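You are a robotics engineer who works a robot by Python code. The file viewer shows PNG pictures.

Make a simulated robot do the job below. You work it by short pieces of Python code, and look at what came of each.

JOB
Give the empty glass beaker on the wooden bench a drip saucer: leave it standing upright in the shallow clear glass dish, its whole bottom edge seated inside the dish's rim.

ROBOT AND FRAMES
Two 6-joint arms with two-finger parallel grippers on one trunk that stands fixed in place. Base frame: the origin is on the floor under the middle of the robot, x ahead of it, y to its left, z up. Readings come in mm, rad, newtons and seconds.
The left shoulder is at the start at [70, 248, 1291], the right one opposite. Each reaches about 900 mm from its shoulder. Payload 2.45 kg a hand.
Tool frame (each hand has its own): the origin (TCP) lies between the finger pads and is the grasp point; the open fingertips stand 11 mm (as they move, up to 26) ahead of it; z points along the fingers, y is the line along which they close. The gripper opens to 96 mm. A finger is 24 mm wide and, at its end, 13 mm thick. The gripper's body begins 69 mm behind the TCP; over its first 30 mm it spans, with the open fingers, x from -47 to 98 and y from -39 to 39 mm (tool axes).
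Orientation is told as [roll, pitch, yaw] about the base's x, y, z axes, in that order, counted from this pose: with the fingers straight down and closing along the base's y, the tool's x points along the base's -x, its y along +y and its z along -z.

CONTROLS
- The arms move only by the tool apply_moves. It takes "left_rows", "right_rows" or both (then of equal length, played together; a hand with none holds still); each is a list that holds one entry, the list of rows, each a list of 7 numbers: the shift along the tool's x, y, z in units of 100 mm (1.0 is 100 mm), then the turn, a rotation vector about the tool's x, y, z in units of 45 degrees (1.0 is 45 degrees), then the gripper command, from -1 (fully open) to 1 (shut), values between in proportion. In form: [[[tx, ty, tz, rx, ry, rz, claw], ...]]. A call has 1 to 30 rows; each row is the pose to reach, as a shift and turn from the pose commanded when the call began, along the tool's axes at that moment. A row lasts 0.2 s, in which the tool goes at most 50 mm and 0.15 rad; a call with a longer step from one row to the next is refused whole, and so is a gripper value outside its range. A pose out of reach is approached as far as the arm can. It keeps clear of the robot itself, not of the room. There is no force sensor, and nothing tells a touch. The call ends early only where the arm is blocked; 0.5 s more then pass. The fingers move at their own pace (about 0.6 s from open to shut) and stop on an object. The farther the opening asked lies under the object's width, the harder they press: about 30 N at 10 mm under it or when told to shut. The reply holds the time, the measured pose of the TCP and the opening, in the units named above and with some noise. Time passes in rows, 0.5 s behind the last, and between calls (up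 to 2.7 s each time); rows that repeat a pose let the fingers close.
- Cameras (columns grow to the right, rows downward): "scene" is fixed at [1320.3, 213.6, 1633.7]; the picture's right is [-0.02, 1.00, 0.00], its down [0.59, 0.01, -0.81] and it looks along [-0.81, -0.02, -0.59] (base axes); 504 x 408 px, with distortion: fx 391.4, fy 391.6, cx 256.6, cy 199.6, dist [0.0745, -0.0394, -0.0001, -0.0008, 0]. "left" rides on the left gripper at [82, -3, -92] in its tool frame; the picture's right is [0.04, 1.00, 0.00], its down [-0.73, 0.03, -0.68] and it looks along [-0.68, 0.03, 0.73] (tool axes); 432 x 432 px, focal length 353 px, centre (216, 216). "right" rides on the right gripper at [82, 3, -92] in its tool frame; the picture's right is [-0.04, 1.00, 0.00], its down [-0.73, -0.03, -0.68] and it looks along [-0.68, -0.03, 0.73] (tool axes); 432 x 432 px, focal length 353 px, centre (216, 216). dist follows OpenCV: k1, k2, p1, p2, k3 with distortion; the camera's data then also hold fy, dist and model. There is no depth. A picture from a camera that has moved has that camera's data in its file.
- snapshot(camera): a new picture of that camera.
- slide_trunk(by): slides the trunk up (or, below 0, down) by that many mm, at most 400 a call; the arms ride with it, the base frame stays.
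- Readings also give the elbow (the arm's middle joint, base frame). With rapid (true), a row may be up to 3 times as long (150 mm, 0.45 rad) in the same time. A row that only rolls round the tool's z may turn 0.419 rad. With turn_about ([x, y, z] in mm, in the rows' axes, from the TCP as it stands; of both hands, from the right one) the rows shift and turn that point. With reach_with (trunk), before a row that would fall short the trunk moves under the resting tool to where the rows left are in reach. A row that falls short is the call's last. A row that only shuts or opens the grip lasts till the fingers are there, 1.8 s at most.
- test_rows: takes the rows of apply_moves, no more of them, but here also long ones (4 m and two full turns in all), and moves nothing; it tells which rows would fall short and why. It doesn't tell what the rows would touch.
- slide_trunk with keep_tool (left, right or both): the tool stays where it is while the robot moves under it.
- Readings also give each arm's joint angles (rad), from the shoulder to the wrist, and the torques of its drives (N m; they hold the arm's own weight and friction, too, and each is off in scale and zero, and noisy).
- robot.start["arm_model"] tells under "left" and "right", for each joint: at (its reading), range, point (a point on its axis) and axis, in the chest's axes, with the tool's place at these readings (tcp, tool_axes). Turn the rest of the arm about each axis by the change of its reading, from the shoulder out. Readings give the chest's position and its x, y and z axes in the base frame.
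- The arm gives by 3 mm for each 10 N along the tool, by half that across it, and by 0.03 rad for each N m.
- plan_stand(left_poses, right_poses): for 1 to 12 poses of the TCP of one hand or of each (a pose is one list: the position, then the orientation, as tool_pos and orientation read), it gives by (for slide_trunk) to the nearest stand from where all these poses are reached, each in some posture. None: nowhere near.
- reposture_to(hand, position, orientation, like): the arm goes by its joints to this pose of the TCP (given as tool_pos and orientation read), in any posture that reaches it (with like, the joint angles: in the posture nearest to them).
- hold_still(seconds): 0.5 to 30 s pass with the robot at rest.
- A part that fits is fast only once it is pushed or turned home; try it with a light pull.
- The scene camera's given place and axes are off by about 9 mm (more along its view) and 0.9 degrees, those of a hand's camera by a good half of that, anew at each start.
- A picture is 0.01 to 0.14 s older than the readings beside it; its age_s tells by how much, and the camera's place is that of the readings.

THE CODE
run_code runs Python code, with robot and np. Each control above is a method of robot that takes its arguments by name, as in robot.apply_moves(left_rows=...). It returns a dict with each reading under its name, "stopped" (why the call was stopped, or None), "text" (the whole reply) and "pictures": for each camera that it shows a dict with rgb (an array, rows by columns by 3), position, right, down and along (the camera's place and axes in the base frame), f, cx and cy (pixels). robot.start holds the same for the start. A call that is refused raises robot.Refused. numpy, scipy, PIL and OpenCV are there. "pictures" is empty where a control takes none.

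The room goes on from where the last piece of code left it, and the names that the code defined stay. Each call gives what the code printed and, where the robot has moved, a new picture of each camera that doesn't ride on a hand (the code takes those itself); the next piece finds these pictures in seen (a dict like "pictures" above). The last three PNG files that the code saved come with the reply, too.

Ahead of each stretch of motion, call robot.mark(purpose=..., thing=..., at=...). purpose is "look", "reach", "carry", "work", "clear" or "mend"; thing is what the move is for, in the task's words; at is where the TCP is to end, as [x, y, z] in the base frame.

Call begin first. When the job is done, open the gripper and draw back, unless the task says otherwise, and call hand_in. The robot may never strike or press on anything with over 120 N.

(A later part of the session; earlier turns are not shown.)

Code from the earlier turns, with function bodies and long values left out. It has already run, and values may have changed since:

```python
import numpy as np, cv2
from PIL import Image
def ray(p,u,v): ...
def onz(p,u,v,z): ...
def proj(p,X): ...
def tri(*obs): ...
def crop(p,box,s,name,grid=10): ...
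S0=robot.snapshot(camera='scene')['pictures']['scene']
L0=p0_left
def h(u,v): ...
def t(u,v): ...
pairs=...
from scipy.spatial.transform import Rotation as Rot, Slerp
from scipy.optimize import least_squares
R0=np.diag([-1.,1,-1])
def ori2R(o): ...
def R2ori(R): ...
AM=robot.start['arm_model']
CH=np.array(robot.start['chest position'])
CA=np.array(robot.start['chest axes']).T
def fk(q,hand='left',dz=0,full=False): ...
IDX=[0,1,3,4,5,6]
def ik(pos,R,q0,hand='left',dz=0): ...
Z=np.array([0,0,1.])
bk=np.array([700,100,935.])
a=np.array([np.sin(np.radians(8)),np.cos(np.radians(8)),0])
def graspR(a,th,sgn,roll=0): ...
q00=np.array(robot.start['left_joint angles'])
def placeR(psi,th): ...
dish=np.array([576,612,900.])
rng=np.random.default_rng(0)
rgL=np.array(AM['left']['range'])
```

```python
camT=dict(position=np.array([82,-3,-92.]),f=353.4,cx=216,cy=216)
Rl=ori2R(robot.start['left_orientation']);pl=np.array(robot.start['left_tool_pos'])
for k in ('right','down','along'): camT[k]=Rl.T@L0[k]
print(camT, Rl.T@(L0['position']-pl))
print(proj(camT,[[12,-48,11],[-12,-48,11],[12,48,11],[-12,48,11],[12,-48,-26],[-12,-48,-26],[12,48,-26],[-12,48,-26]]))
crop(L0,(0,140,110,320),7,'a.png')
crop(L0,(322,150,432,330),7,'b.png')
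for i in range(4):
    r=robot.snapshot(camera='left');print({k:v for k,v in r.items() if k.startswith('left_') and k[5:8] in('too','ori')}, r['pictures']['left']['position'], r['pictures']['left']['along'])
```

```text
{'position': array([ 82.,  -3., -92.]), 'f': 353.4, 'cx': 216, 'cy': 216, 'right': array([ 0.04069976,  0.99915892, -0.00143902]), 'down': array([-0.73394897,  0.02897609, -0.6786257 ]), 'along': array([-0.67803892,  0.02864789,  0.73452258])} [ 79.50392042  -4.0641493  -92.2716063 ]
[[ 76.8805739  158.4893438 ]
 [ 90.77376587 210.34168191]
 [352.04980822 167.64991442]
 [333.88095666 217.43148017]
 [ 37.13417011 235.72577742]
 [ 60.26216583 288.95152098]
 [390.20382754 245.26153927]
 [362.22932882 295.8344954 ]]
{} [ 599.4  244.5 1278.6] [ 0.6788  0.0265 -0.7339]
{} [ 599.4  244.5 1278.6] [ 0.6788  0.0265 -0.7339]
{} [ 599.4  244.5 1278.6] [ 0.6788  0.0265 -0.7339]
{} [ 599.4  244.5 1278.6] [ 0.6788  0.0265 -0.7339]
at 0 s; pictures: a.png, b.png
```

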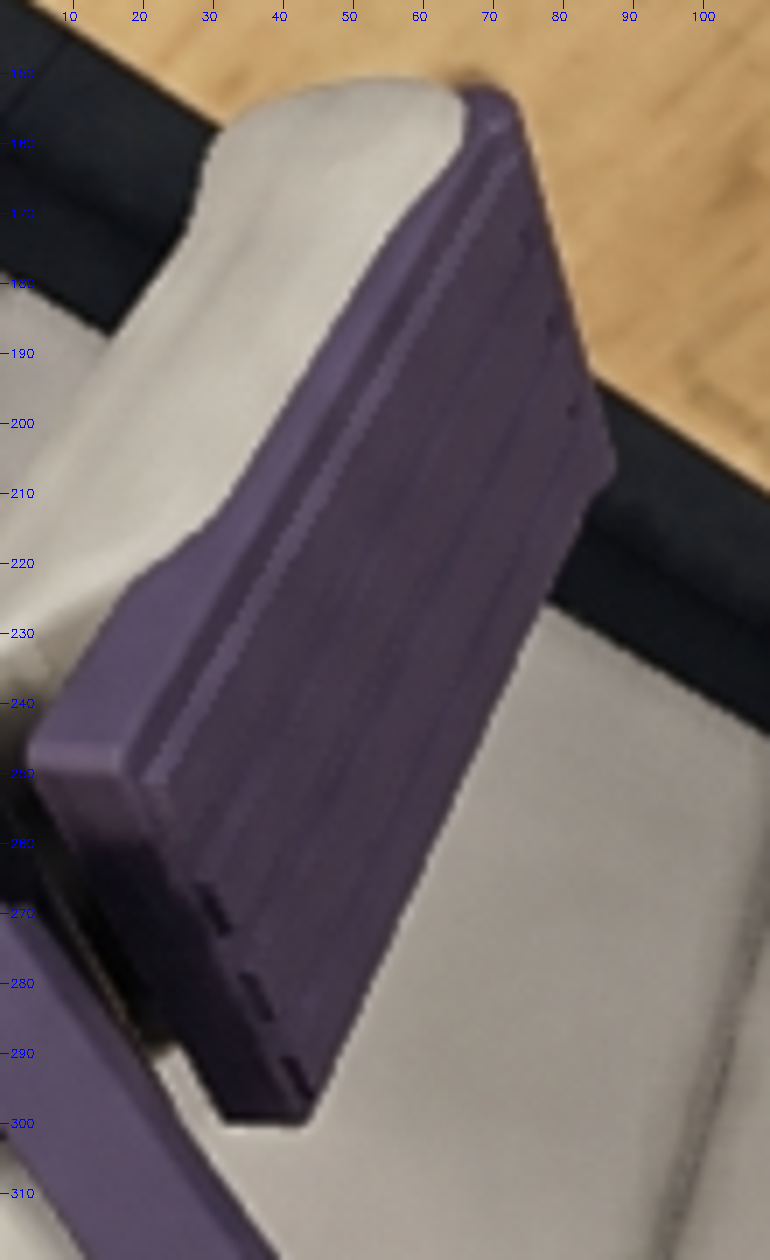

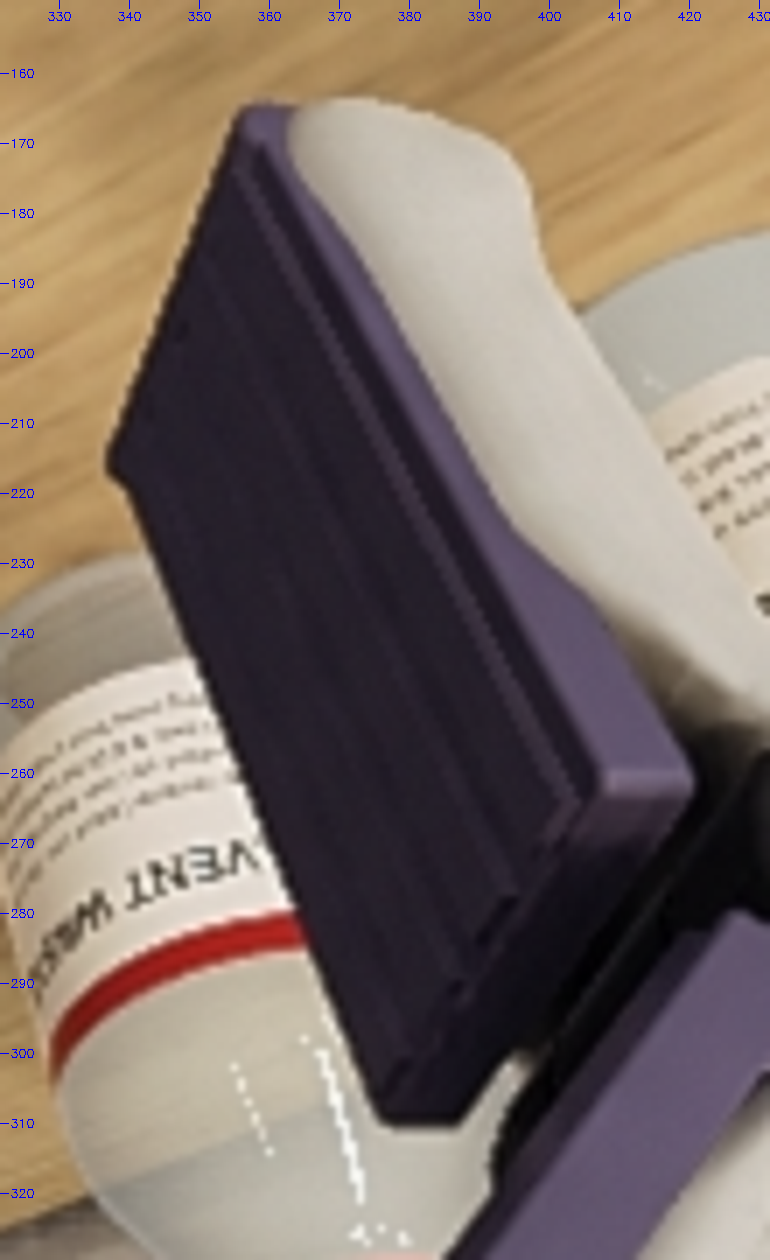

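```python
def orth(M):
    U,_,Vt=np.linalg.svd(M);return U@Vt
def adj(p,x):
    # x: shift (cam axes, mm), rotvec (cam axes, rad)
    M=orth(np.stack([p['right'],p['down'],p['along']],1))
    q=dict(p);q['position']=np.array(p['position'])+M@x[:3]
    M2=M@Rot.from_rotvec(x[3:6]).as_matrix()
    q['right'],q['down'],q['along']=M2.T
    return q
tipsT=np.array([[12,-48,11],[-12,-48,11],[12,48,11],[-12,48,11.]])
tipsO=np.array([(73.7,154.3),(87.7,206.3),(355.3,165.5),(336.3,215.8)])
tipsW=np.array([[679+11,248-48,1176.5],[679+11,248+48,1176.5],[564+11,-247.7-48,1177.5],[564+11,-247.7+48,1177.5]])
tipsS=np.array([(248.3,197.2),(296.8,198),(20,162.7),(65.7,163.5)])
names=list(pairs)
X0=np.array([tri((S0,*pairs[k][0]),(L0,*pairs[k][1]))[0] for k in names])
def res(x):
    S=adj(S0,x[:6]);L=adj(L0,x[6:12]);T=adj(camT,x[6:12]);X=x[13:].reshape(-1,3);zb=x[12]
    r=[x[:3]/[5,5,8],x[3:6]/np.radians(.6),x[6:9]/3,x[9:12]/np.radians(.35)]
    r.append(((proj(T,tipsT)-tipsO)/1.5).ravel())
    r.append(((proj(S,tipsW)-tipsS)/1.0).ravel())
    r.append(((proj(S,X)-np.array([pairs[k][0] for k in names]))/.4).ravel())
    r.append(((proj(L,X)-np.array([pairs[k][1] for k in names]))/.5).ravel())
    r.append((X[:4,2]-zb)/.2)
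    for g in ([4,5],[6,7],[8,9,10,11]): r.append((X[g,2]-X[g,2].mean())/.3)
    return np.concatenate(r)
s=least_squares(res,np.r_[np.zeros(12),900,X0.ravel()],x_scale='jac')
x=s.x;print(s.cost,x[:3],np.degrees(x[3:6]),x[6:9],np.degrees(x[9:12]),x[12])
print(dict(zip(names,x[13:].reshape(-1,3).round(1).tolist())))
print(np.sqrt(np.diag(np.linalg.inv(s.jac.T@s.jac)))[:16])
xs,xl,zb=x[:6],x[6:12],x[12]
Sa=adj(S0,xs);La=adj(L0,xl)
def circ(c,n,r,N=180):
    n=np.array(n,float);n/=np.linalg.norm(n);u=np.cross(n,[0.3,0.2,1] if abs(n[2])<.9 else [1,0,0]);u/=np.linalg.norm(u);v=np.cross(n,u)
    t_=np.linspace(0,2*np.pi,N+1)
    return np.array(c)+r*(np.outer(np.cos(t_),u)+np.outer(np.sin(t_),v))
def dcurve(C,pts):
    A=C[:-1];B=C[1:];D=B-A;out=[]
    for p in np.atleast_2d(pts):
        t_=np.clip(((p-A)*D).sum(1)/((D*D).sum(1)+1e-12),0,1);E=p-A-t_[:,None]*D;dd=np.linalg.norm(E,axis=1);i=dd.argmin()
        out.append(dd[i]*np.sign(D[i,0]*E[i,1]-D[i,1]*E[i,0]))
    return np.array(out)
def c2p(pts,box,s): return np.array(pts,float)/s+np.array(box[:2])-.5
botL=c2p([(865,25),(820,100),(790,230),(780,350),(785,500),(800,600),(835,650),(870,610),(900,490),(920,330),(918,160),(900,60)],(0,0),8)
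mouthL=c2p([(105,40),(125,150),(122,280),(115,400),(95,465)],(0,0),8)
botS=c2p([(497,190),(475,250),(463,340),(468,425),(495,380),(512,280)],(165,250),8)
mouthS=c2p([(178,150),(150,200),(132,290),(133,380),(185,340),(200,270)],(165,250),8)
def resb(b):
    ax=np.array([np.sin(b[2]),np.cos(b[2]),0]);c=np.array([b[0],b[1],zb+b[3]])
    return np.r_[dcurve(proj(La,circ(c,ax,b[3])),botL),dcurve(proj(Sa,circ(c,ax,b[3])),botS),dcurve(proj(Sa,circ(c-ax*b[4],ax,b[3])),mouthS),.5*dcurve(proj(La,circ(c-ax*b[4],ax,b[3])),mouthL)]
sb=least_squares(resb,[705,147,.14,34,92],x_scale='jac');print(sb.x,np.degrees(sb.x[2]),sb.fun.round(1))
dB=c2p([(380,470),(400,415),(460,385),(540,381),(640,405),(730,465),(782,540),(765,610),(690,647),(600,648),(520,622),(430,560)],(370,225),14)
dT=c2p([(342,430),(360,370),(405,322),(470,300),(570,299),(630,315),(745,370),(820,440),(847,510),(825,600),(660,640),(560,610)],(370,225),14)
def resd(d):
    return np.r_[dcurve(proj(Sa,circ([d[0],d[1],zb+1],Z,d[2])),dB),dcurve(proj(Sa,circ([d[0],d[1],zb+d[4]],Z,d[3])),dT)]
sd=least_squares(resd,[576,612,38,45,12]);print(sd.x,sd.fun.round(1))
```

```text
6.892322343728451 [3.59915933 0.43366075 4.50227143] [-0.31886971  0.96430936  0.15781371] [-0.35255046  0.96964768  2.35686699] [ 0.03689936  0.1592891  -0.26756572] 895.7612905900189
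{'knot1': [775.1, 157.5, 895.7], 'knot2': [898.8, 220.8, 895.8], 'knot3': [916.8, 395.1, 895.8], 'knot4': [821.2, 412.5, 895.8], 'boltL': [747.4, 188.4, 909.5], 'boltR': [747.3, 344.9, 909.4], 'cornL': [747.2, 168.7, 907.1], 'cornR': [747.4, 365.2, 907.0], 'holeT': [698.4, 266.6, 984.6], 'holeB': [797.6, 266.5, 984.5], 'holeL': [747.7, 216.8, 984.5], 'holeR': [748.0, 316.3, 984.7], 'hole2T': [938.9, 295.1, 914.2]}
[3.40270992e+00 3.99217515e+00 3.29855560e+00 4.99680395e-03
 3.92296829e-03 2.76428615e-03 6.07854136e-01 7.28537206e-01
 6.50144994e-01 5.26456720e-03 3.67214928e-03 3.02105207e-03
 2.62118606e+00 1.38108797e+00 1.17234056e+00 2.62039801e+00]
[7.10821800e+02 1.47193316e+02 1.42585851e-01 3.36389704e+01
 9.43877323e+01] 8.16956747424057 [-1.1 -0.5  0.3  0.5  0.2  0.2 -0.9 -0.4 -0.3  0.4  0.6  0.5  0.8  0.4
  0.1 -0.5  0.1  0.3  1.3  0.6  0.2  0.3  0.1  0.1  0.1  0.  -0.4  0.5
  1. ]
[581.42100016 618.98808534  34.92285456  43.74173157  13.49905648] [ 0.   0.2  0.  -0.1 -0.1 -0.3  0.1  0.1  0.   0.1 -0.1 -0.3  0.3 -0.3
  0.   0.1  0.2  0.  -0.1 -0.1 -0.3  0.5  0.2 -0.6]
at 0 s; pictures: none, as the robot has not moved
```

```python
b=sb.x;a=np.array([np.sin(b[2]),np.cos(b[2]),0]);B0=np.array([b[0],b[1],zb+b[3]])
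G=B0-a*55
for th in (22,25,28):
    Rg=graspR(a,np.radians(th),-1)
    for off in ([0,0],[0,50],[0,90],[-15,90],[-30,90],[0,150]):
        q,e=ik(G+a*off[0]+Z*off[1],Rg,[1.53,-.37,0,.47,-.47,-1.22,2.0]);print(th,off,q.round(2),round(e,1))
cmd={'p':np.array([678.,248.,1187.]),'R':ori2R([0,0,0])}
print(robot.start['text'])
```

```text
22 [0, 0] [ 1.52 -0.35  0.    0.45 -0.42 -1.2   1.96] 0.0
22 [0, 50] [ 1.68 -0.37  0.    0.62 -0.37 -1.17  1.95] 0.0
22 [0, 90] [ 1.78 -0.37  0.    0.7  -0.32 -1.18  1.93] 0.0
22 [-15, 90] [ 1.76 -0.39  0.    0.66 -0.32 -1.21  1.94] 0.0
22 [-30, 90] [ 1.72 -0.4   0.    0.56 -0.31 -1.27  1.94] 5.2
22 [0, 150] [ 1.9  -0.38  0.    0.74 -0.27 -1.23  1.89] 0.0
25 [0, 0] [ 1.47 -0.36  0.    0.36 -0.48 -1.26  1.98] 0.0
25 [0, 50] [ 1.66 -0.38  0.    0.58 -0.42 -1.21  1.98] 0.0
25 [0, 90] [ 1.76 -0.39  0.    0.66 -0.38 -1.21  1.96] 0.0
25 [-15, 90] [ 1.73 -0.4   0.    0.6  -0.37 -1.26  1.96] 2.2
25 [-30, 90] [ 1.64 -0.4   0.    0.41 -0.37 -1.38  1.93] 10.2
25 [0, 150] [ 1.88 -0.39  0.    0.72 -0.32 -1.26  1.91] 0.0
28 [0, 0] [ 1.38 -0.37  0.    0.18 -0.56 -1.37  1.96] 0.5
28 [0, 50] [ 1.63 -0.39  0.    0.53 -0.48 -1.25  2.  ] 0.0
28 [0, 90] [ 1.74 -0.4   0.    0.63 -0.43 -1.25  1.99] 0.0
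28 [-15, 90] [ 1.67 -0.4   0.    0.49 -0.42 -1.34  1.96] 7.2
28 [-30, 90] [ 1.45 -0.4   0.    0.03 -0.48 -1.58  1.87] 12.8
28 [0, 150] [ 1.86 -0.4   0.    0.68 -0.37 -1.3   1.93] 1.8
time: 0.0
left_tool_pos: [679.0, 248.3, 1186.4]
left_orientation: [-0.002, -0.001, -0.001]
left_finger_gap: 96.0
left_joint angles: [2.258, 0.0, 0.0, 1.138, 0.0, -1.114, -0.002]
left_joint torques: [18.31, 1.84, 0.77, -7.42, 0.14, -0.15, 0.02]
left_elbow: [380.3, 248.4, 1504.2]
right_tool_pos: [564.0, -247.7, 1189.7]
right_orientation: [0.0, 0.002, 0.001]
right_finger_gap: 96.3
right_joint angles: [2.546, 0.0, 0.0, 1.712, 0.0, -0.831, 0.0]
right_joint torques: [22.89, 0.25, -0.33, -5.1, 0.01, 0.02, -0.04]
right_elbow: [304.6, -247.3, 1583.9]
trunk travel left (down, up): [-775.0, 65.0]
chest position: [6.7, -0.7, 1289.3]
chest axes: [[1.0, 0.0, -0.0045], [0.0, 1.0, 0.0], [0.0045, 0.0, 1.0]]
at 0 s; pictures: none, as the robot has not moved
```

```python
def rows_for(poses,grip):
    rows=[]
    for i,(p,R) in enumerate(poses):
        g=grip[i] if hasattr(grip,'__len__') else grip
        rows.append([*(cmd['R'].T@(p-cmd['p'])/100),*(Rot.from_matrix(cmd['R'].T@R).as_rotvec()/(np.pi/4)),g])
    return [[[float(v) for v in r] for r in rows]]
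def steps(poses):
    P_=[(cmd['p'],cmd['R'])]+list(poses)
    return max(np.linalg.norm(P_[i+1][0]-P_[i][0]) for i in range(len(poses))),max(Rot.from_matrix(P_[i][1].T@P_[i+1][1]).magnitude() for i in range(len(poses)))
log=[]
def go(poses,grip,**kw):
    r=robot.apply_moves(left_rows=rows_for(poses,grip),**kw)
    cmd['p'],cmd['R']=np.array(poses[-1][0]),poses[-1][1]
    p=np.array(r['left_tool_pos']);R=ori2R(r['left_orientation'])
    print('stopped',r['stopped'],'pos',p,'err',(p-cmd['p']).round(1),'rot err deg',np.degrees(Rot.from_matrix(R@cmd['R'].T).as_rotvec()).round(2),'gap',r['left_finger_gap'])
    print(r['left_joint angles'],r['left_joint torques'],r['chest position'],list(r['pictures']))
    log.append(r)
    return r
def ease(t_,k=0.25):
    # trapezoid speed profile
    v=1/(1-k);t_=np.clip(t_,0,1)
    return np.where(t_<k,v*t_**2/(2*k),np.where(t_>1-k,1-v*(1-t_)**2/(2*k),v*(t_-k/2)))
def bez(Ps,s):
    Ps=[np.array(p,float) for p in Ps]
    while len(Ps)>1: Ps=[(1-s)*Ps[i]+s*Ps[i+1] for i in range(len(Ps)-1)]
    return Ps[0]
def slerp(Ra,Rb,s): return Ra@Rot.from_rotvec(Rot.from_matrix(Ra.T@Rb).as_rotvec()*s).as_matrix()
def chk(poses,q):
    for p,R in poses:
        q,e=ik(p,R,q);print(p.round(0),q.round(2),round(e,1))
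TH=np.radians(23);Rg=graspR(a,TH,-1)
P1=G+65*Z
N=18
poses=[(bez([cmd['p'],[695,130,1180],P1+[0,0,90],P1],float(ease(i/N))),slerp(cmd['R'],Rg,float(ease(i/(N-1),.2)))) for i in range(1,N+1)]
print(steps(poses));chk(poses,q00)
tr=robot.test_rows(left_rows=rows_for(poses,-1));print(tr['text'])
```

```text
(np.float64(21.43939374324005), 0.10837776349528477)
[ 678.  245. 1187.] [ 2.25 -0.01  0.    1.12  0.   -1.12  0.02] 0.0
[ 680.  237. 1186.] [ 2.25 -0.03  0.    1.13  0.   -1.11  0.08] 0.0
[ 682.  223. 1184.] [ 2.25 -0.06  0.    1.14  0.01 -1.08  0.18] 0.0
[ 684.  205. 1180.] [ 2.24 -0.1   0.    1.14  0.   -1.06  0.32] 0.0
[ 687.  186. 1172.] [ 2.23 -0.15  0.    1.13  0.   -1.04  0.46] 0.0
[ 690.  167. 1163.] [ 2.21 -0.19  0.    1.12 -0.01 -1.02  0.61] 0.0
[ 693.  152. 1151.] [ 2.19 -0.23  0.    1.1  -0.03 -1.01  0.76] 0.0
[ 695.  138. 1137.] [ 2.15 -0.27  0.    1.08 -0.05 -1.    0.91] 0.0
[ 697.  126. 1122.] [ 2.12 -0.3   0.    1.05 -0.08 -1.    1.06] 0.0
[ 699.  116. 1105.] [ 2.07 -0.32  0.    1.01 -0.12 -1.01  1.21] 0.0
[ 700.  108. 1087.] [ 2.02 -0.34  0.    0.97 -0.16 -1.02  1.37] 0.0
[ 701.  102. 1069.] [ 1.97 -0.36  0.    0.91 -0.21 -1.04  1.51] 0.0
[ 702.   98. 1049.] [ 1.91 -0.37  0.    0.85 -0.25 -1.07  1.65] 0.0
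[ 703.   95. 1030.] [ 1.84 -0.37  0.    0.78 -0.3  -1.11  1.79] 0.0
[ 703.   93. 1014.] [ 1.78 -0.37  0.    0.72 -0.33 -1.15  1.88] 0.0
[ 703.   93. 1003.] [ 1.74 -0.37  0.    0.67 -0.35 -1.17  1.94] 0.0
[703.  93. 997.] [ 1.72 -0.37  0.    0.65 -0.37 -1.18  1.96] 0.0
[703.  93. 994.] [ 1.71 -0.37  0.    0.64 -0.37 -1.18  1.96] 0.0
every row is in reach
at 0 s; pictures: scene
```

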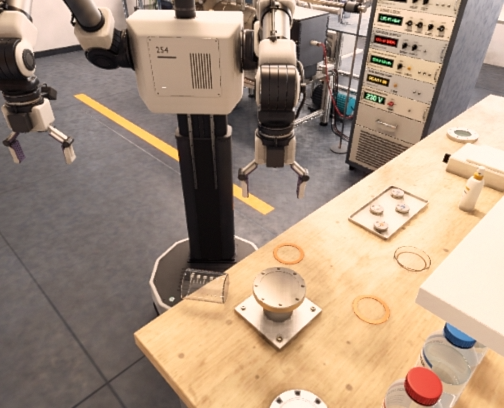

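```python
robot.mark(purpose='reach',thing='empty glass beaker',at=[float(v) for v in G])
r=go(poses,-1)
L1=robot.snapshot(camera='left')['pictures']['left']
print({k:v for k,v in L1.items() if k!='rgb'})
def over(p,pa,curves,name,s=3,box=None):
    box=box or (0,0,p['rgb'].shape[1],p['rgb'].shape[0])
    im=crop(p,box,s,name,20)
    for C,col in curves:
        uv=(proj(pa,C)-np.array(box[:2])+.5)*s
        for u,v in uv[::3]:
            if abs(u)<1e4 and abs(v)<1e4: cv2.circle(im,(int(u),int(v)),1,col,-1)
    Image.fromarray(im).save(name)
over(L1,adj(L1,xl),[(circ(B0,a,b[3]),(255,0,0)),(circ(B0-a*b[4],a,b[3]),(0,255,0))],'a.png')
```

```text
stopped None pos [703.8  93.3 995.5] err [0.8 0.5 1.1] rot err deg [ 0.06 -0.22 -0.04] gap 96.0
[1.749, -0.379, 0.0, 0.703, -0.361, -1.147, 1.969] [19.12, 4.45, 0.47, -7.31, -0.12, -0.27, -0.03] [6.9, -0.7, 1291.0] []
{'position': array([ 690.9,  -18.3, 1048.7]), 'right': array([-0.9941,  0.1064, -0.0188]), 'down': array([0.0265, 0.4088, 0.9122]), 'along': array([ 0.1047,  0.9064, -0.4093]), 'f': 353.4, 'cx': 216.0, 'cy': 216.0, 'age_s': 0.121}
at 5 s; pictures: scene, a.png
```

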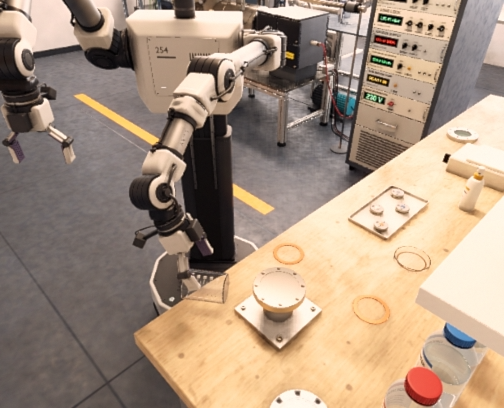

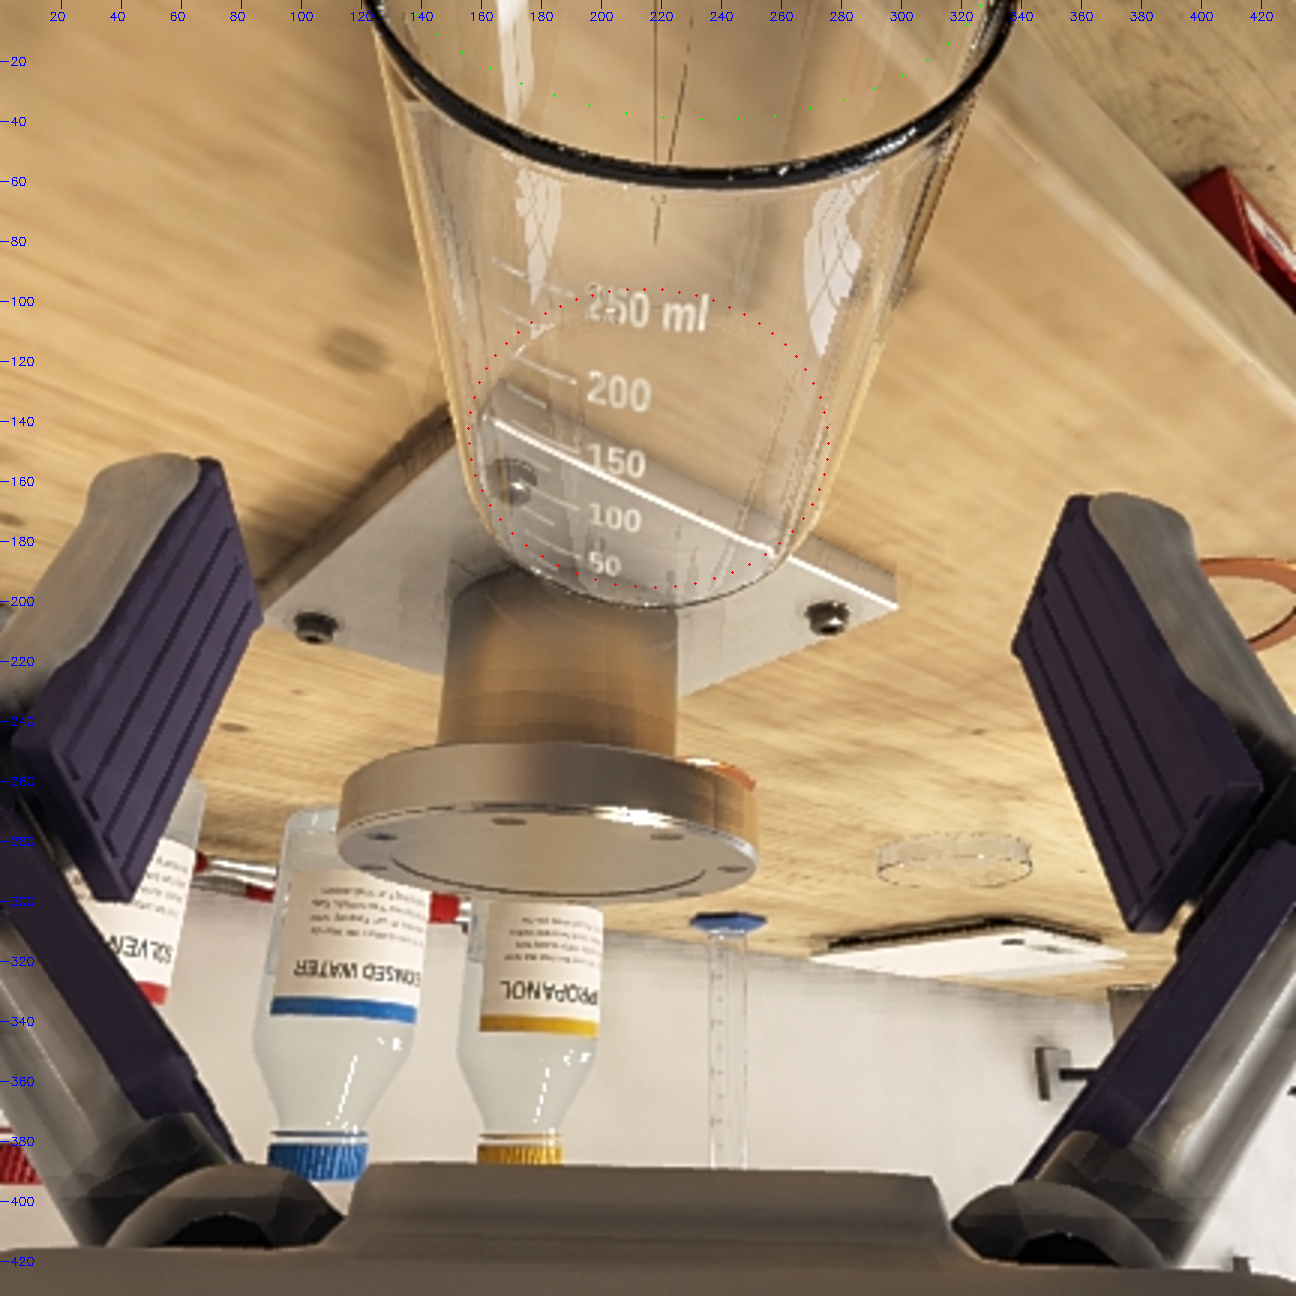

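```python
views={'S':S0,'L0':L0,'L1':L1}
obs={k:{'S':pairs[k][0],'L0':pairs[k][1]} for k in pairs}
obs['knot1']['L1']=t(353,350);obs['boltL']['L1']=t(514,484)
obs['holeL']['L1']=t(509,821);obs['holeT']['L1']=t(733,869);obs['holeB']['L1']=t(372,867)
obs['holeLT']={'S':(262.4,273),'L0':h(391,146),'L1':t(667,837)}
obs['holeLB']={'S':(262.4,298.6),'L0':h(390,294),'L1':t(380,837)}
obs['boltB']={'S':(279,338.5),'L1':t(315,630)}
obs['knot4']['L1']=t(234,728)
def BA(views,obs,flat,groups):
    names=list(obs);hv=[k for k in views if k!='S']
    X0=np.array([tri(*[(adj(views[v],xs if v=='S' else xl),*uv) for v,uv in obs[k].items()])[0] for k in names])
    n0=13+6*len(hv)
    def cams(x):
        C={'S':adj(S0,x[:6])}
        for i,v in enumerate(hv): C[v]=adj(adj(views[v],x[13+6*i:19+6*i]),x[6:12])
        return C
    def res(x):
        C=cams(x);T=adj(camT,x[6:12]);X=x[n0:].reshape(-1,3)
        r=[x[:3]/[5,5,8],x[3:6]/np.radians(.6),x[6:9]/3,x[9:12]/np.radians(.35)]
        r.append((x[13:n0].reshape(-1,6)/[.7,.7,.7,.0015,.0015,.0015]).ravel())
        r.append(((proj(T,tipsT)-tipsO)/1.5).ravel())
        r.append(((proj(C['S'],tipsW)-tipsS)/1.0).ravel())
        for i,k in enumerate(names):
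            for v,uv in obs[k].items(): r.append((proj(C[v],X[i])[0]-uv)/(.4 if v=='S' else .7))
        r.append((X[[names.index(k) for k in flat],2]-x[12])/.2)
        for g in groups:
            g=[names.index(k) for k in g];r.append((X[g,2]-X[g,2].mean())/.3)
        return np.concatenate(r)
    s=least_squares(res,np.r_[xs,xl,zb,np.zeros(6*len(hv)),X0.ravel()],x_scale='jac',loss='soft_l1',f_scale=2)
    x=s.x;C=cams(x);X=dict(zip(names,x[n0:].reshape(-1,3)))
    print(s.cost,x[:3],np.degrees(x[3:6]),x[6:9],np.degrees(x[9:12]),x[12])
    for k in names: print(k,X[k].round(1),{v:(proj(C[v],X[k])[0]-uv).round(1).tolist() for v,uv in obs[k].items()})
    return x,C,X
flat=['knot1','knot2','knot3','knot4'];groups=[['boltL','boltR','boltB'],['cornL','cornR'],['holeT','holeB','holeL','holeR','holeLT','holeLB']]
x,C,X=BA(views,obs,flat,groups)
crop(L1,(110,0,350,220),6,'a.png',20)
crop(L1,(270,255,390,335),10,'b.png',10)
```

```text
224.80997979950084 [3.02390989 2.44797719 4.56417042] [-0.117421    1.0218212   0.09587944] [-0.8027424  -0.22708555  2.34472246] [-0.48336992  0.32464496 -0.2719884 ] 899.1411625588847
knot1 [776.2 158.3 899.1] {'S': [0.2, -0.0], 'L0': [-0.3, 0.1], 'L1': [-0.0, -0.0]}
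knot2 [899.5 221.5 899.2] {'S': [-0.1, 0.1], 'L0': [0.3, -0.4]}
knot3 [917.4 395.  899.2] {'S': [0.0, 0.1], 'L0': [-0.1, -0.4]}
knot4 [823.  411.7 899.1] {'S': [-0.2, 0.6], 'L0': [-0.5, 0.5], 'L1': [73.3, 3.1]}
boltL [747.5 189.5 913.8] {'S': [0.4, -0.5], 'L0': [0.1, -0.7], 'L1': [-0.9, -0.4]}
boltR [748.4 344.6 913.7] {'S': [-0.3, -0.3], 'L0': [0.4, 0.5]}
cornL [748.2 169.5 910.6] {'S': [0.3, 0.2], 'L0': [-0.5, -0.1]}
cornR [748.5 365.  910.5] {'S': [-0.4, 0.0], 'L0': [0.5, 0.2]}
holeT [699.  266.6 987.1] {'S': [-0.1, 0.0], 'L0': [0.2, -0.2], 'L1': [-0.2, -0.3]}
holeB [798.2 266.6 987. ] {'S': [0.1, -0.2], 'L0': [-0.2, 0.1], 'L1': [-0.1, 0.1]}
holeL [748.5 217.1 987. ] {'S': [-0.1, -0.1], 'L0': [-0.0, 0.4], 'L1': [0.2, 0.1]}
holeR [748.6 316.1 987.1] {'S': [0.0, 0.2], 'L0': [-0.0, -0.2]}
hole2T [939.7 295.3 918. ] {'S': [0.0, -0.0], 'L0': [-0.0, -0.0]}
holeLT [713.6 231.9 987.1] {'S': [0.0, 0.0], 'L0': [-0.0, -0.1], 'L1': [-0.0, -0.1]}
holeLB [784.  231.6 987. ] {'S': [0.1, -0.1], 'L0': [-0.2, 0.2], 'L1': [0.1, 0.0]}
boltB [826.  267.  913.8] {'S': [0.1, -0.1], 'L1': [-0.1, -0.2]}
at 5 s; pictures: a.png, b.png
```

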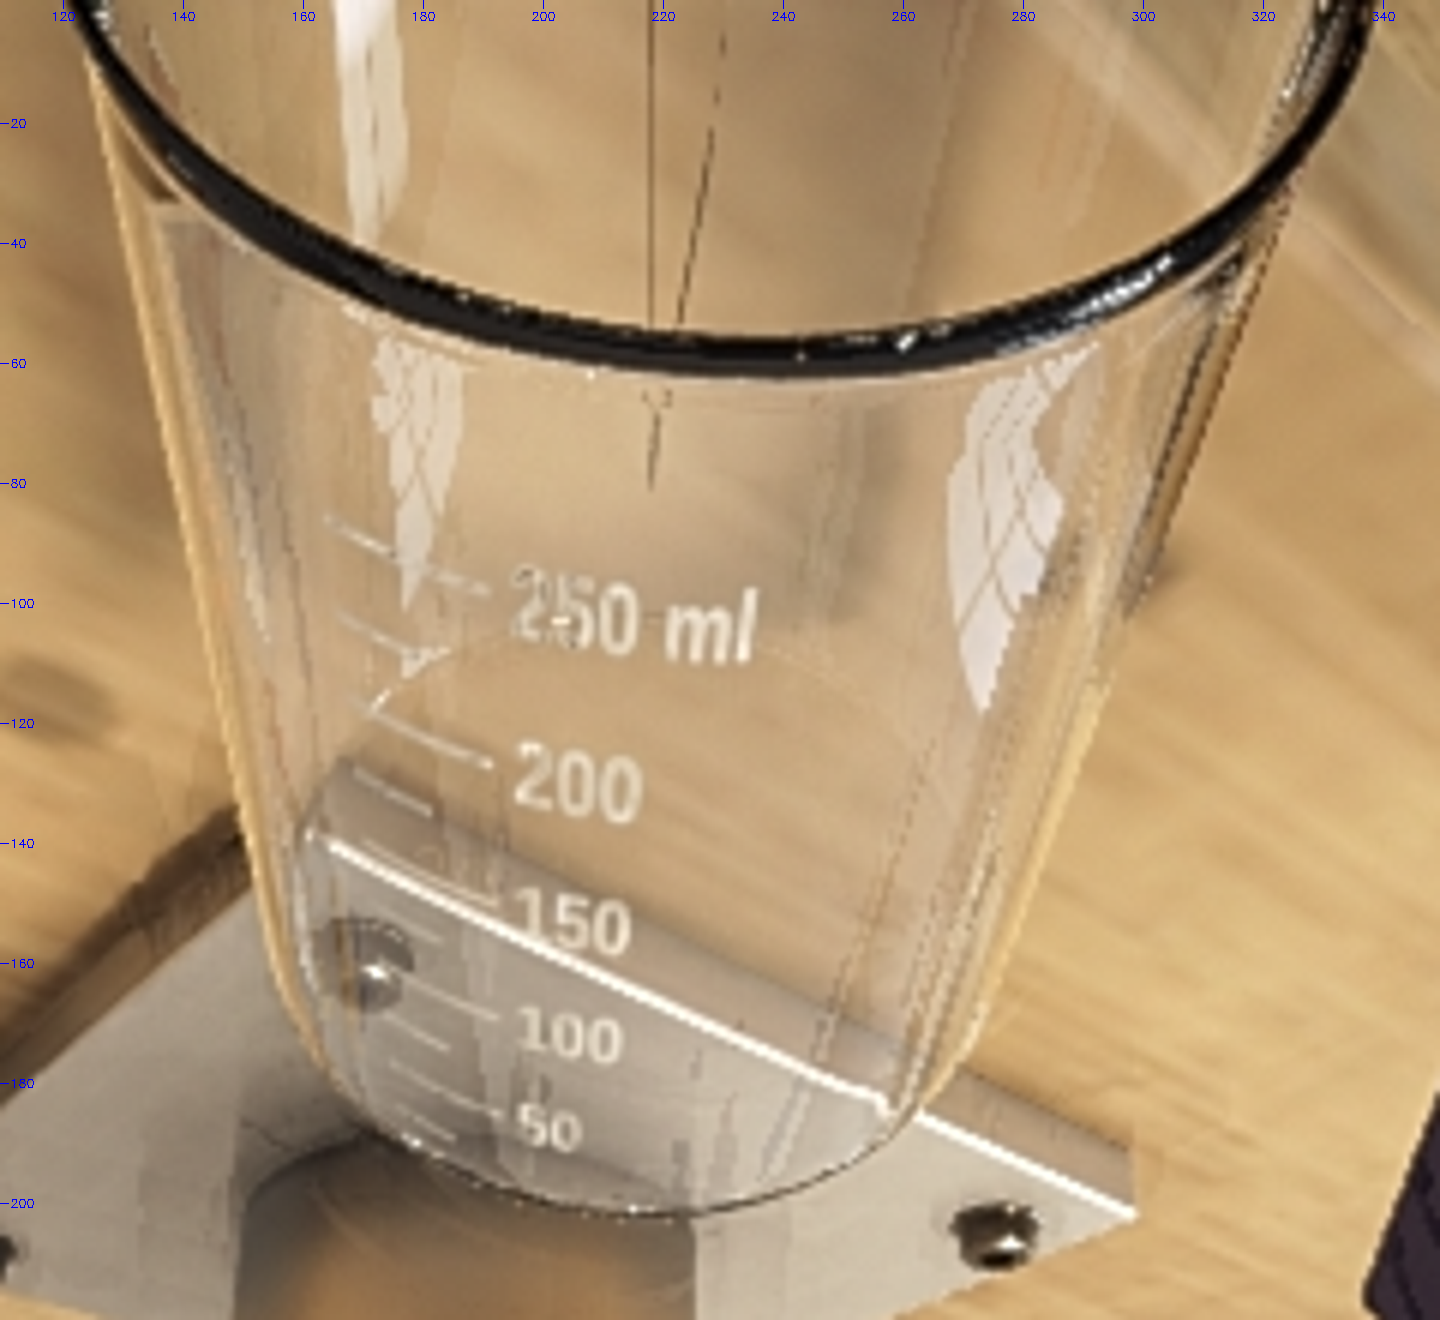

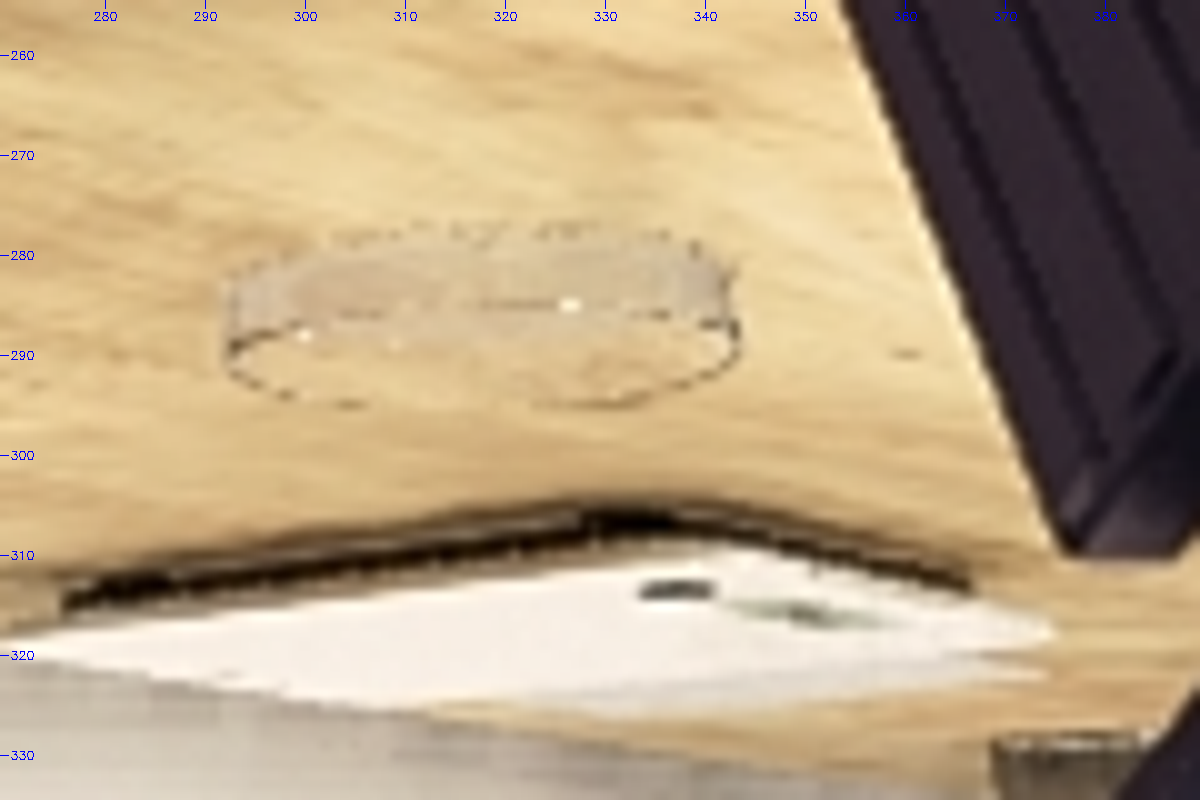

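```python
del obs['knot4']['L1']
x,C,X=BA(views,obs,flat,groups);xs,xl,zb=x[:6],x[6:12],x[12]
print(proj(C['L1'],[X['knot3'],X['knot4']])*3)
bx=(110,0)
bot1=c2p([(300,1040),(330,1090),(400,1150),(500,1195),(640,1216),(760,1203),(860,1160),(925,1095),(965,1045)],bx,6)
mouth1=c2p([(70,10),(110,90),(200,200),(350,295),(520,352),(760,378),(950,362),(1150,290),(1280,185),(1355,70)],bx,6)
silA=c2p([(88,80),(135,300),(185,540),(235,780),(272,965)],bx,6)
silB=c2p([(1290,225),(1210,440),(1140,605),(1060,820),(985,1010)],bx,6)
def sil(p,c,ax,r,pts):
    out=[]
    for u,v in pts:
        o,d=ray(p,u,v);n=np.cross(d,ax);n/=np.linalg.norm(n);out.append((abs((c-o)@n)-r)*2.2)
    return np.array(out)
silL0=c2p([(100,520),(400,578),(600,615),(780,650)],(0,0),8)
def unpackb(b):
    ax=np.array([np.sin(b[3])*np.cos(b[4]),np.cos(b[3])*np.cos(b[4]),np.sin(b[4])]);return b[:3],ax
def resb(b):
    c,ax=unpackb(b);r,Lh,rl,rb=b[5:9]
    return np.r_[dcurve(proj(C['L0'],circ(c,ax,rb)),botL)*.5,dcurve(proj(C['S'],circ(c,ax,rb)),botS),dcurve(proj(C['S'],circ(c-ax*Lh,ax,rl)),mouthS),
      .5*dcurve(proj(C['L0'],circ(c-ax*Lh,ax,rl)),mouthL),dcurve(proj(C['L1'],circ(c,ax,rb)),bot1),dcurve(proj(C['L1'],circ(c-ax*Lh,ax,rl)),mouth1),
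      sil(C['L1'],c,ax,r,np.r_[silA,silB]),.5*sil(C['L0'],c,ax,r,silL0),(rb-r+.5)/.5]
sb=least_squares(resb,[711,147,933,.14,0,34,94,35,33.5],x_scale='jac');print(sb.x.round(2),np.degrees(sb.x[3:5]),sb.fun.round(1))
dT1=c2p([(228,352),(270,330),(350,315),(500,304),(650,312),(725,322),(738,345),(690,383),(610,403),(350,404),(280,393),(245,375)],(270,255),10)
dB1=c2p([(245,272),(340,243),(450,230),(590,227),(690,243),(728,268)],(270,255),10)
def resd(d):
    return np.r_[dcurve(proj(C['S'],circ([d[0],d[1],zb+d[6]],Z,d[2])),dB),dcurve(proj(C['S'],circ([d[0],d[1],zb+d[4]],Z,d[3])),dT),dcurve(proj(C['L1'],circ([d[0],d[1],zb+d[4]],Z,d[3])),dT1),dcurve(proj(C['L1'],circ([d[0],d[1],zb],Z,d[5])),dB1)]
sd=least_squares(resd,[581,619,36,44,13,42,2]);print(sd.x.round(1),sd.fun.round(1))
print('cyl',onz(C['L1'],242,306,zb+3),'clip',onz(C['L1'],333,305,zb),'propanol',onz(C['L1'],178,285,zb))
```

```text
9.530151375320997 [4.04836876 3.09693444 5.60530267] [-0.09984548  0.93298499  0.07860496] [-0.46205354  0.39904239  2.33901174] [-0.22210249  0.21788832 -0.32673765] 898.7478535609752
knot1 [776.1 157.9 898.7] {'S': [0.1, -0.0], 'L0': [-0.3, 0.4], 'L1': [0.2, 0.0]}
knot2 [899.  221.3 898.8] {'S': [-0.2, 0.1], 'L0': [0.4, -0.2]}
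knot3 [916.7 394.7 898.8] {'S': [0.0, 0.0], 'L0': [-0.0, -0.1]}
knot4 [821.3 411.9 898.7] {'S': [-0.1, 0.0], 'L0': [0.1, 0.0]}
boltL [747.3 189.2 913.2] {'S': [0.3, -0.4], 'L0': [0.2, -0.5], 'L1': [-0.7, -0.5]}
boltR [747.8 344.4 913. ] {'S': [-0.2, -0.3], 'L0': [0.3, 0.4]}
cornL [747.8 169.1 909.9] {'S': [0.3, 0.1], 'L0': [-0.4, -0.1]}
cornR [747.8 364.8 909.9] {'S': [-0.3, -0.0], 'L0': [0.5, 0.2]}
holeT [698.9 266.5 986.4] {'S': [-0.0, 0.1], 'L0': [0.0, -0.1], 'L1': [-0.0, -0.0]}
holeB [798.1 266.4 986.3] {'S': [0.1, -0.0], 'L0': [-0.3, 0.1], 'L1': [0.1, 0.4]}
holeL [748.4 216.9 986.3] {'S': [-0.1, -0.0], 'L0': [-0.0, 0.3], 'L1': [0.2, 0.1]}
holeR [748.3 316.  986.4] {'S': [0.1, 0.3], 'L0': [-0.1, -0.3]}
hole2T [939.  295.2 917.2] {'S': [-0.0, 0.0], 'L0': [0.1, 0.0]}
holeLT [713.5 231.6 986.4] {'S': [0.1, 0.1], 'L0': [-0.1, -0.1], 'L1': [0.0, -0.0]}
holeLB [783.9 231.4 986.3] {'S': [0.1, 0.0], 'L0': [-0.3, 0.2], 'L1': [0.1, 0.0]}
boltB [825.9 266.5 913.1] {'S': [-0.0, 0.1], 'L1': [0.1, 0.0]}
[[231.24056527 729.14937957]
 [458.05934585 739.64885739]]
[ 7.1098e+02  1.4792e+02  9.3328e+02  1.5000e-01 -1.0000e-02  3.4230e+01
  9.2940e+01  3.4740e+01  3.3860e+01] [ 8.50595179 -0.56536255] [-0.9 -0.3  0.2  0.3  0.1 -0.  -0.6  0.   0.2  0.5  0.5  0.3  0.5  0.4
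  0.1 -0.5  0.2  0.2  0.5  0.7  0.5  0.7 -0.1 -0.4 -0.   0.  -0.3  0.5
  0.9 -0.8 -1.4 -0.8  0.3  0.9  0.3 -0.1  1.   0.1  0.4  0.3 -0.9 -0.8
 -0.2  0.5  0.1  0.3  0.8 -0.4  0.1 -0.1 -0.2 -0.3 -0.1  0.7  1.   0.1
  0.4 -0.1 -1.1 -0.8 -0.8 -0.5  0.3]
[579.6 618.5  34.9  43.6  12.5  43.2  -0.8] [-0.   0.2  0.  -0.1 -0.  -0.2  0.1  0.2  0.1  0.1 -0.1 -0.3  0.4 -0.3
 -0.1 -0.   0.  -0.2 -0.3 -0.3 -0.4  0.7  0.5 -0.3  0.1  0.1 -0.2 -0.3
 -0.3  0.6 -0.2  0.4  0.7  0.  -0.  -0.6 -0.3 -0.2 -0.2  0.2  0.3  0.1]
cyl [718.86933619 836.58344774 901.74785356] clip [509.4323264  834.21192633 898.74785356] propanol [831.90825902 631.91603277 898.74785356]
at 5 s; pictures: none, as the robot has not moved
```

```python
b=sb.x;B0,ax0=unpackb(b)
ah=np.array([ax0[0],ax0[1],0]);ah/=np.linalg.norm(ah)
G=B0-ax0*55
off=np.array([0.8,0.2,1.3])
Rg=graspR(ah,TH,-1)
pA,RA=cmd['p'].copy(),cmd['R'].copy()
N=6
poses=[(pA+(G-off-pA)*float(ease(i/N,.35)),slerp(RA,Rg,min(1,i/3))) for i in range(1,N+1)]
grip=[-1]*N
poses+= [poses[-1]]*4
grip+=[-.75,-.5,-.25,-.25]
print(G,steps(poses))
robot.mark(purpose='reach',thing='empty glass beaker',at=[float(v) for v in G])
r=go(poses,grip)
L2=robot.snapshot(camera='left')['pictures']['left']
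print({k:v for k,v in L2.items() if k!='rgb'})
over(L2,adj(L2,xl),[(circ(B0,ax0,b[8]),(255,0,0)),(circ(B0-ax0*b[6],ax0,b[7]),(0,255,0))],'a.png')
```

```text
[702.84904245  93.52309469 933.82510032] (np.float64(15.83021965158499), 0.0019570046358041125)
stopped None pos [703.8  94.2 935.7] err [1.8 0.9 3.2] rot err deg [-0.07 -0.31  0.02] gap 69.4
[1.585, -0.363, 0.0, 0.564, -0.429, -1.138, 1.991] [18.71, 1.76, 1.28, -5.96, 0.16, -0.3, 0.04] [7.0, -0.7, 1291.0] []
{'position': array([690.6, -15.6, 987. ]), 'right': array([-0.9936,  0.1112, -0.0186]), 'down': array([0.029 , 0.4112, 0.9112]), 'along': array([ 0.109 ,  0.9048, -0.4117]), 'f': 353.4, 'cx': 216.0, 'cy': 216.0, 'age_s': 0.136}
at 9 s; pictures: scene, a.png
```

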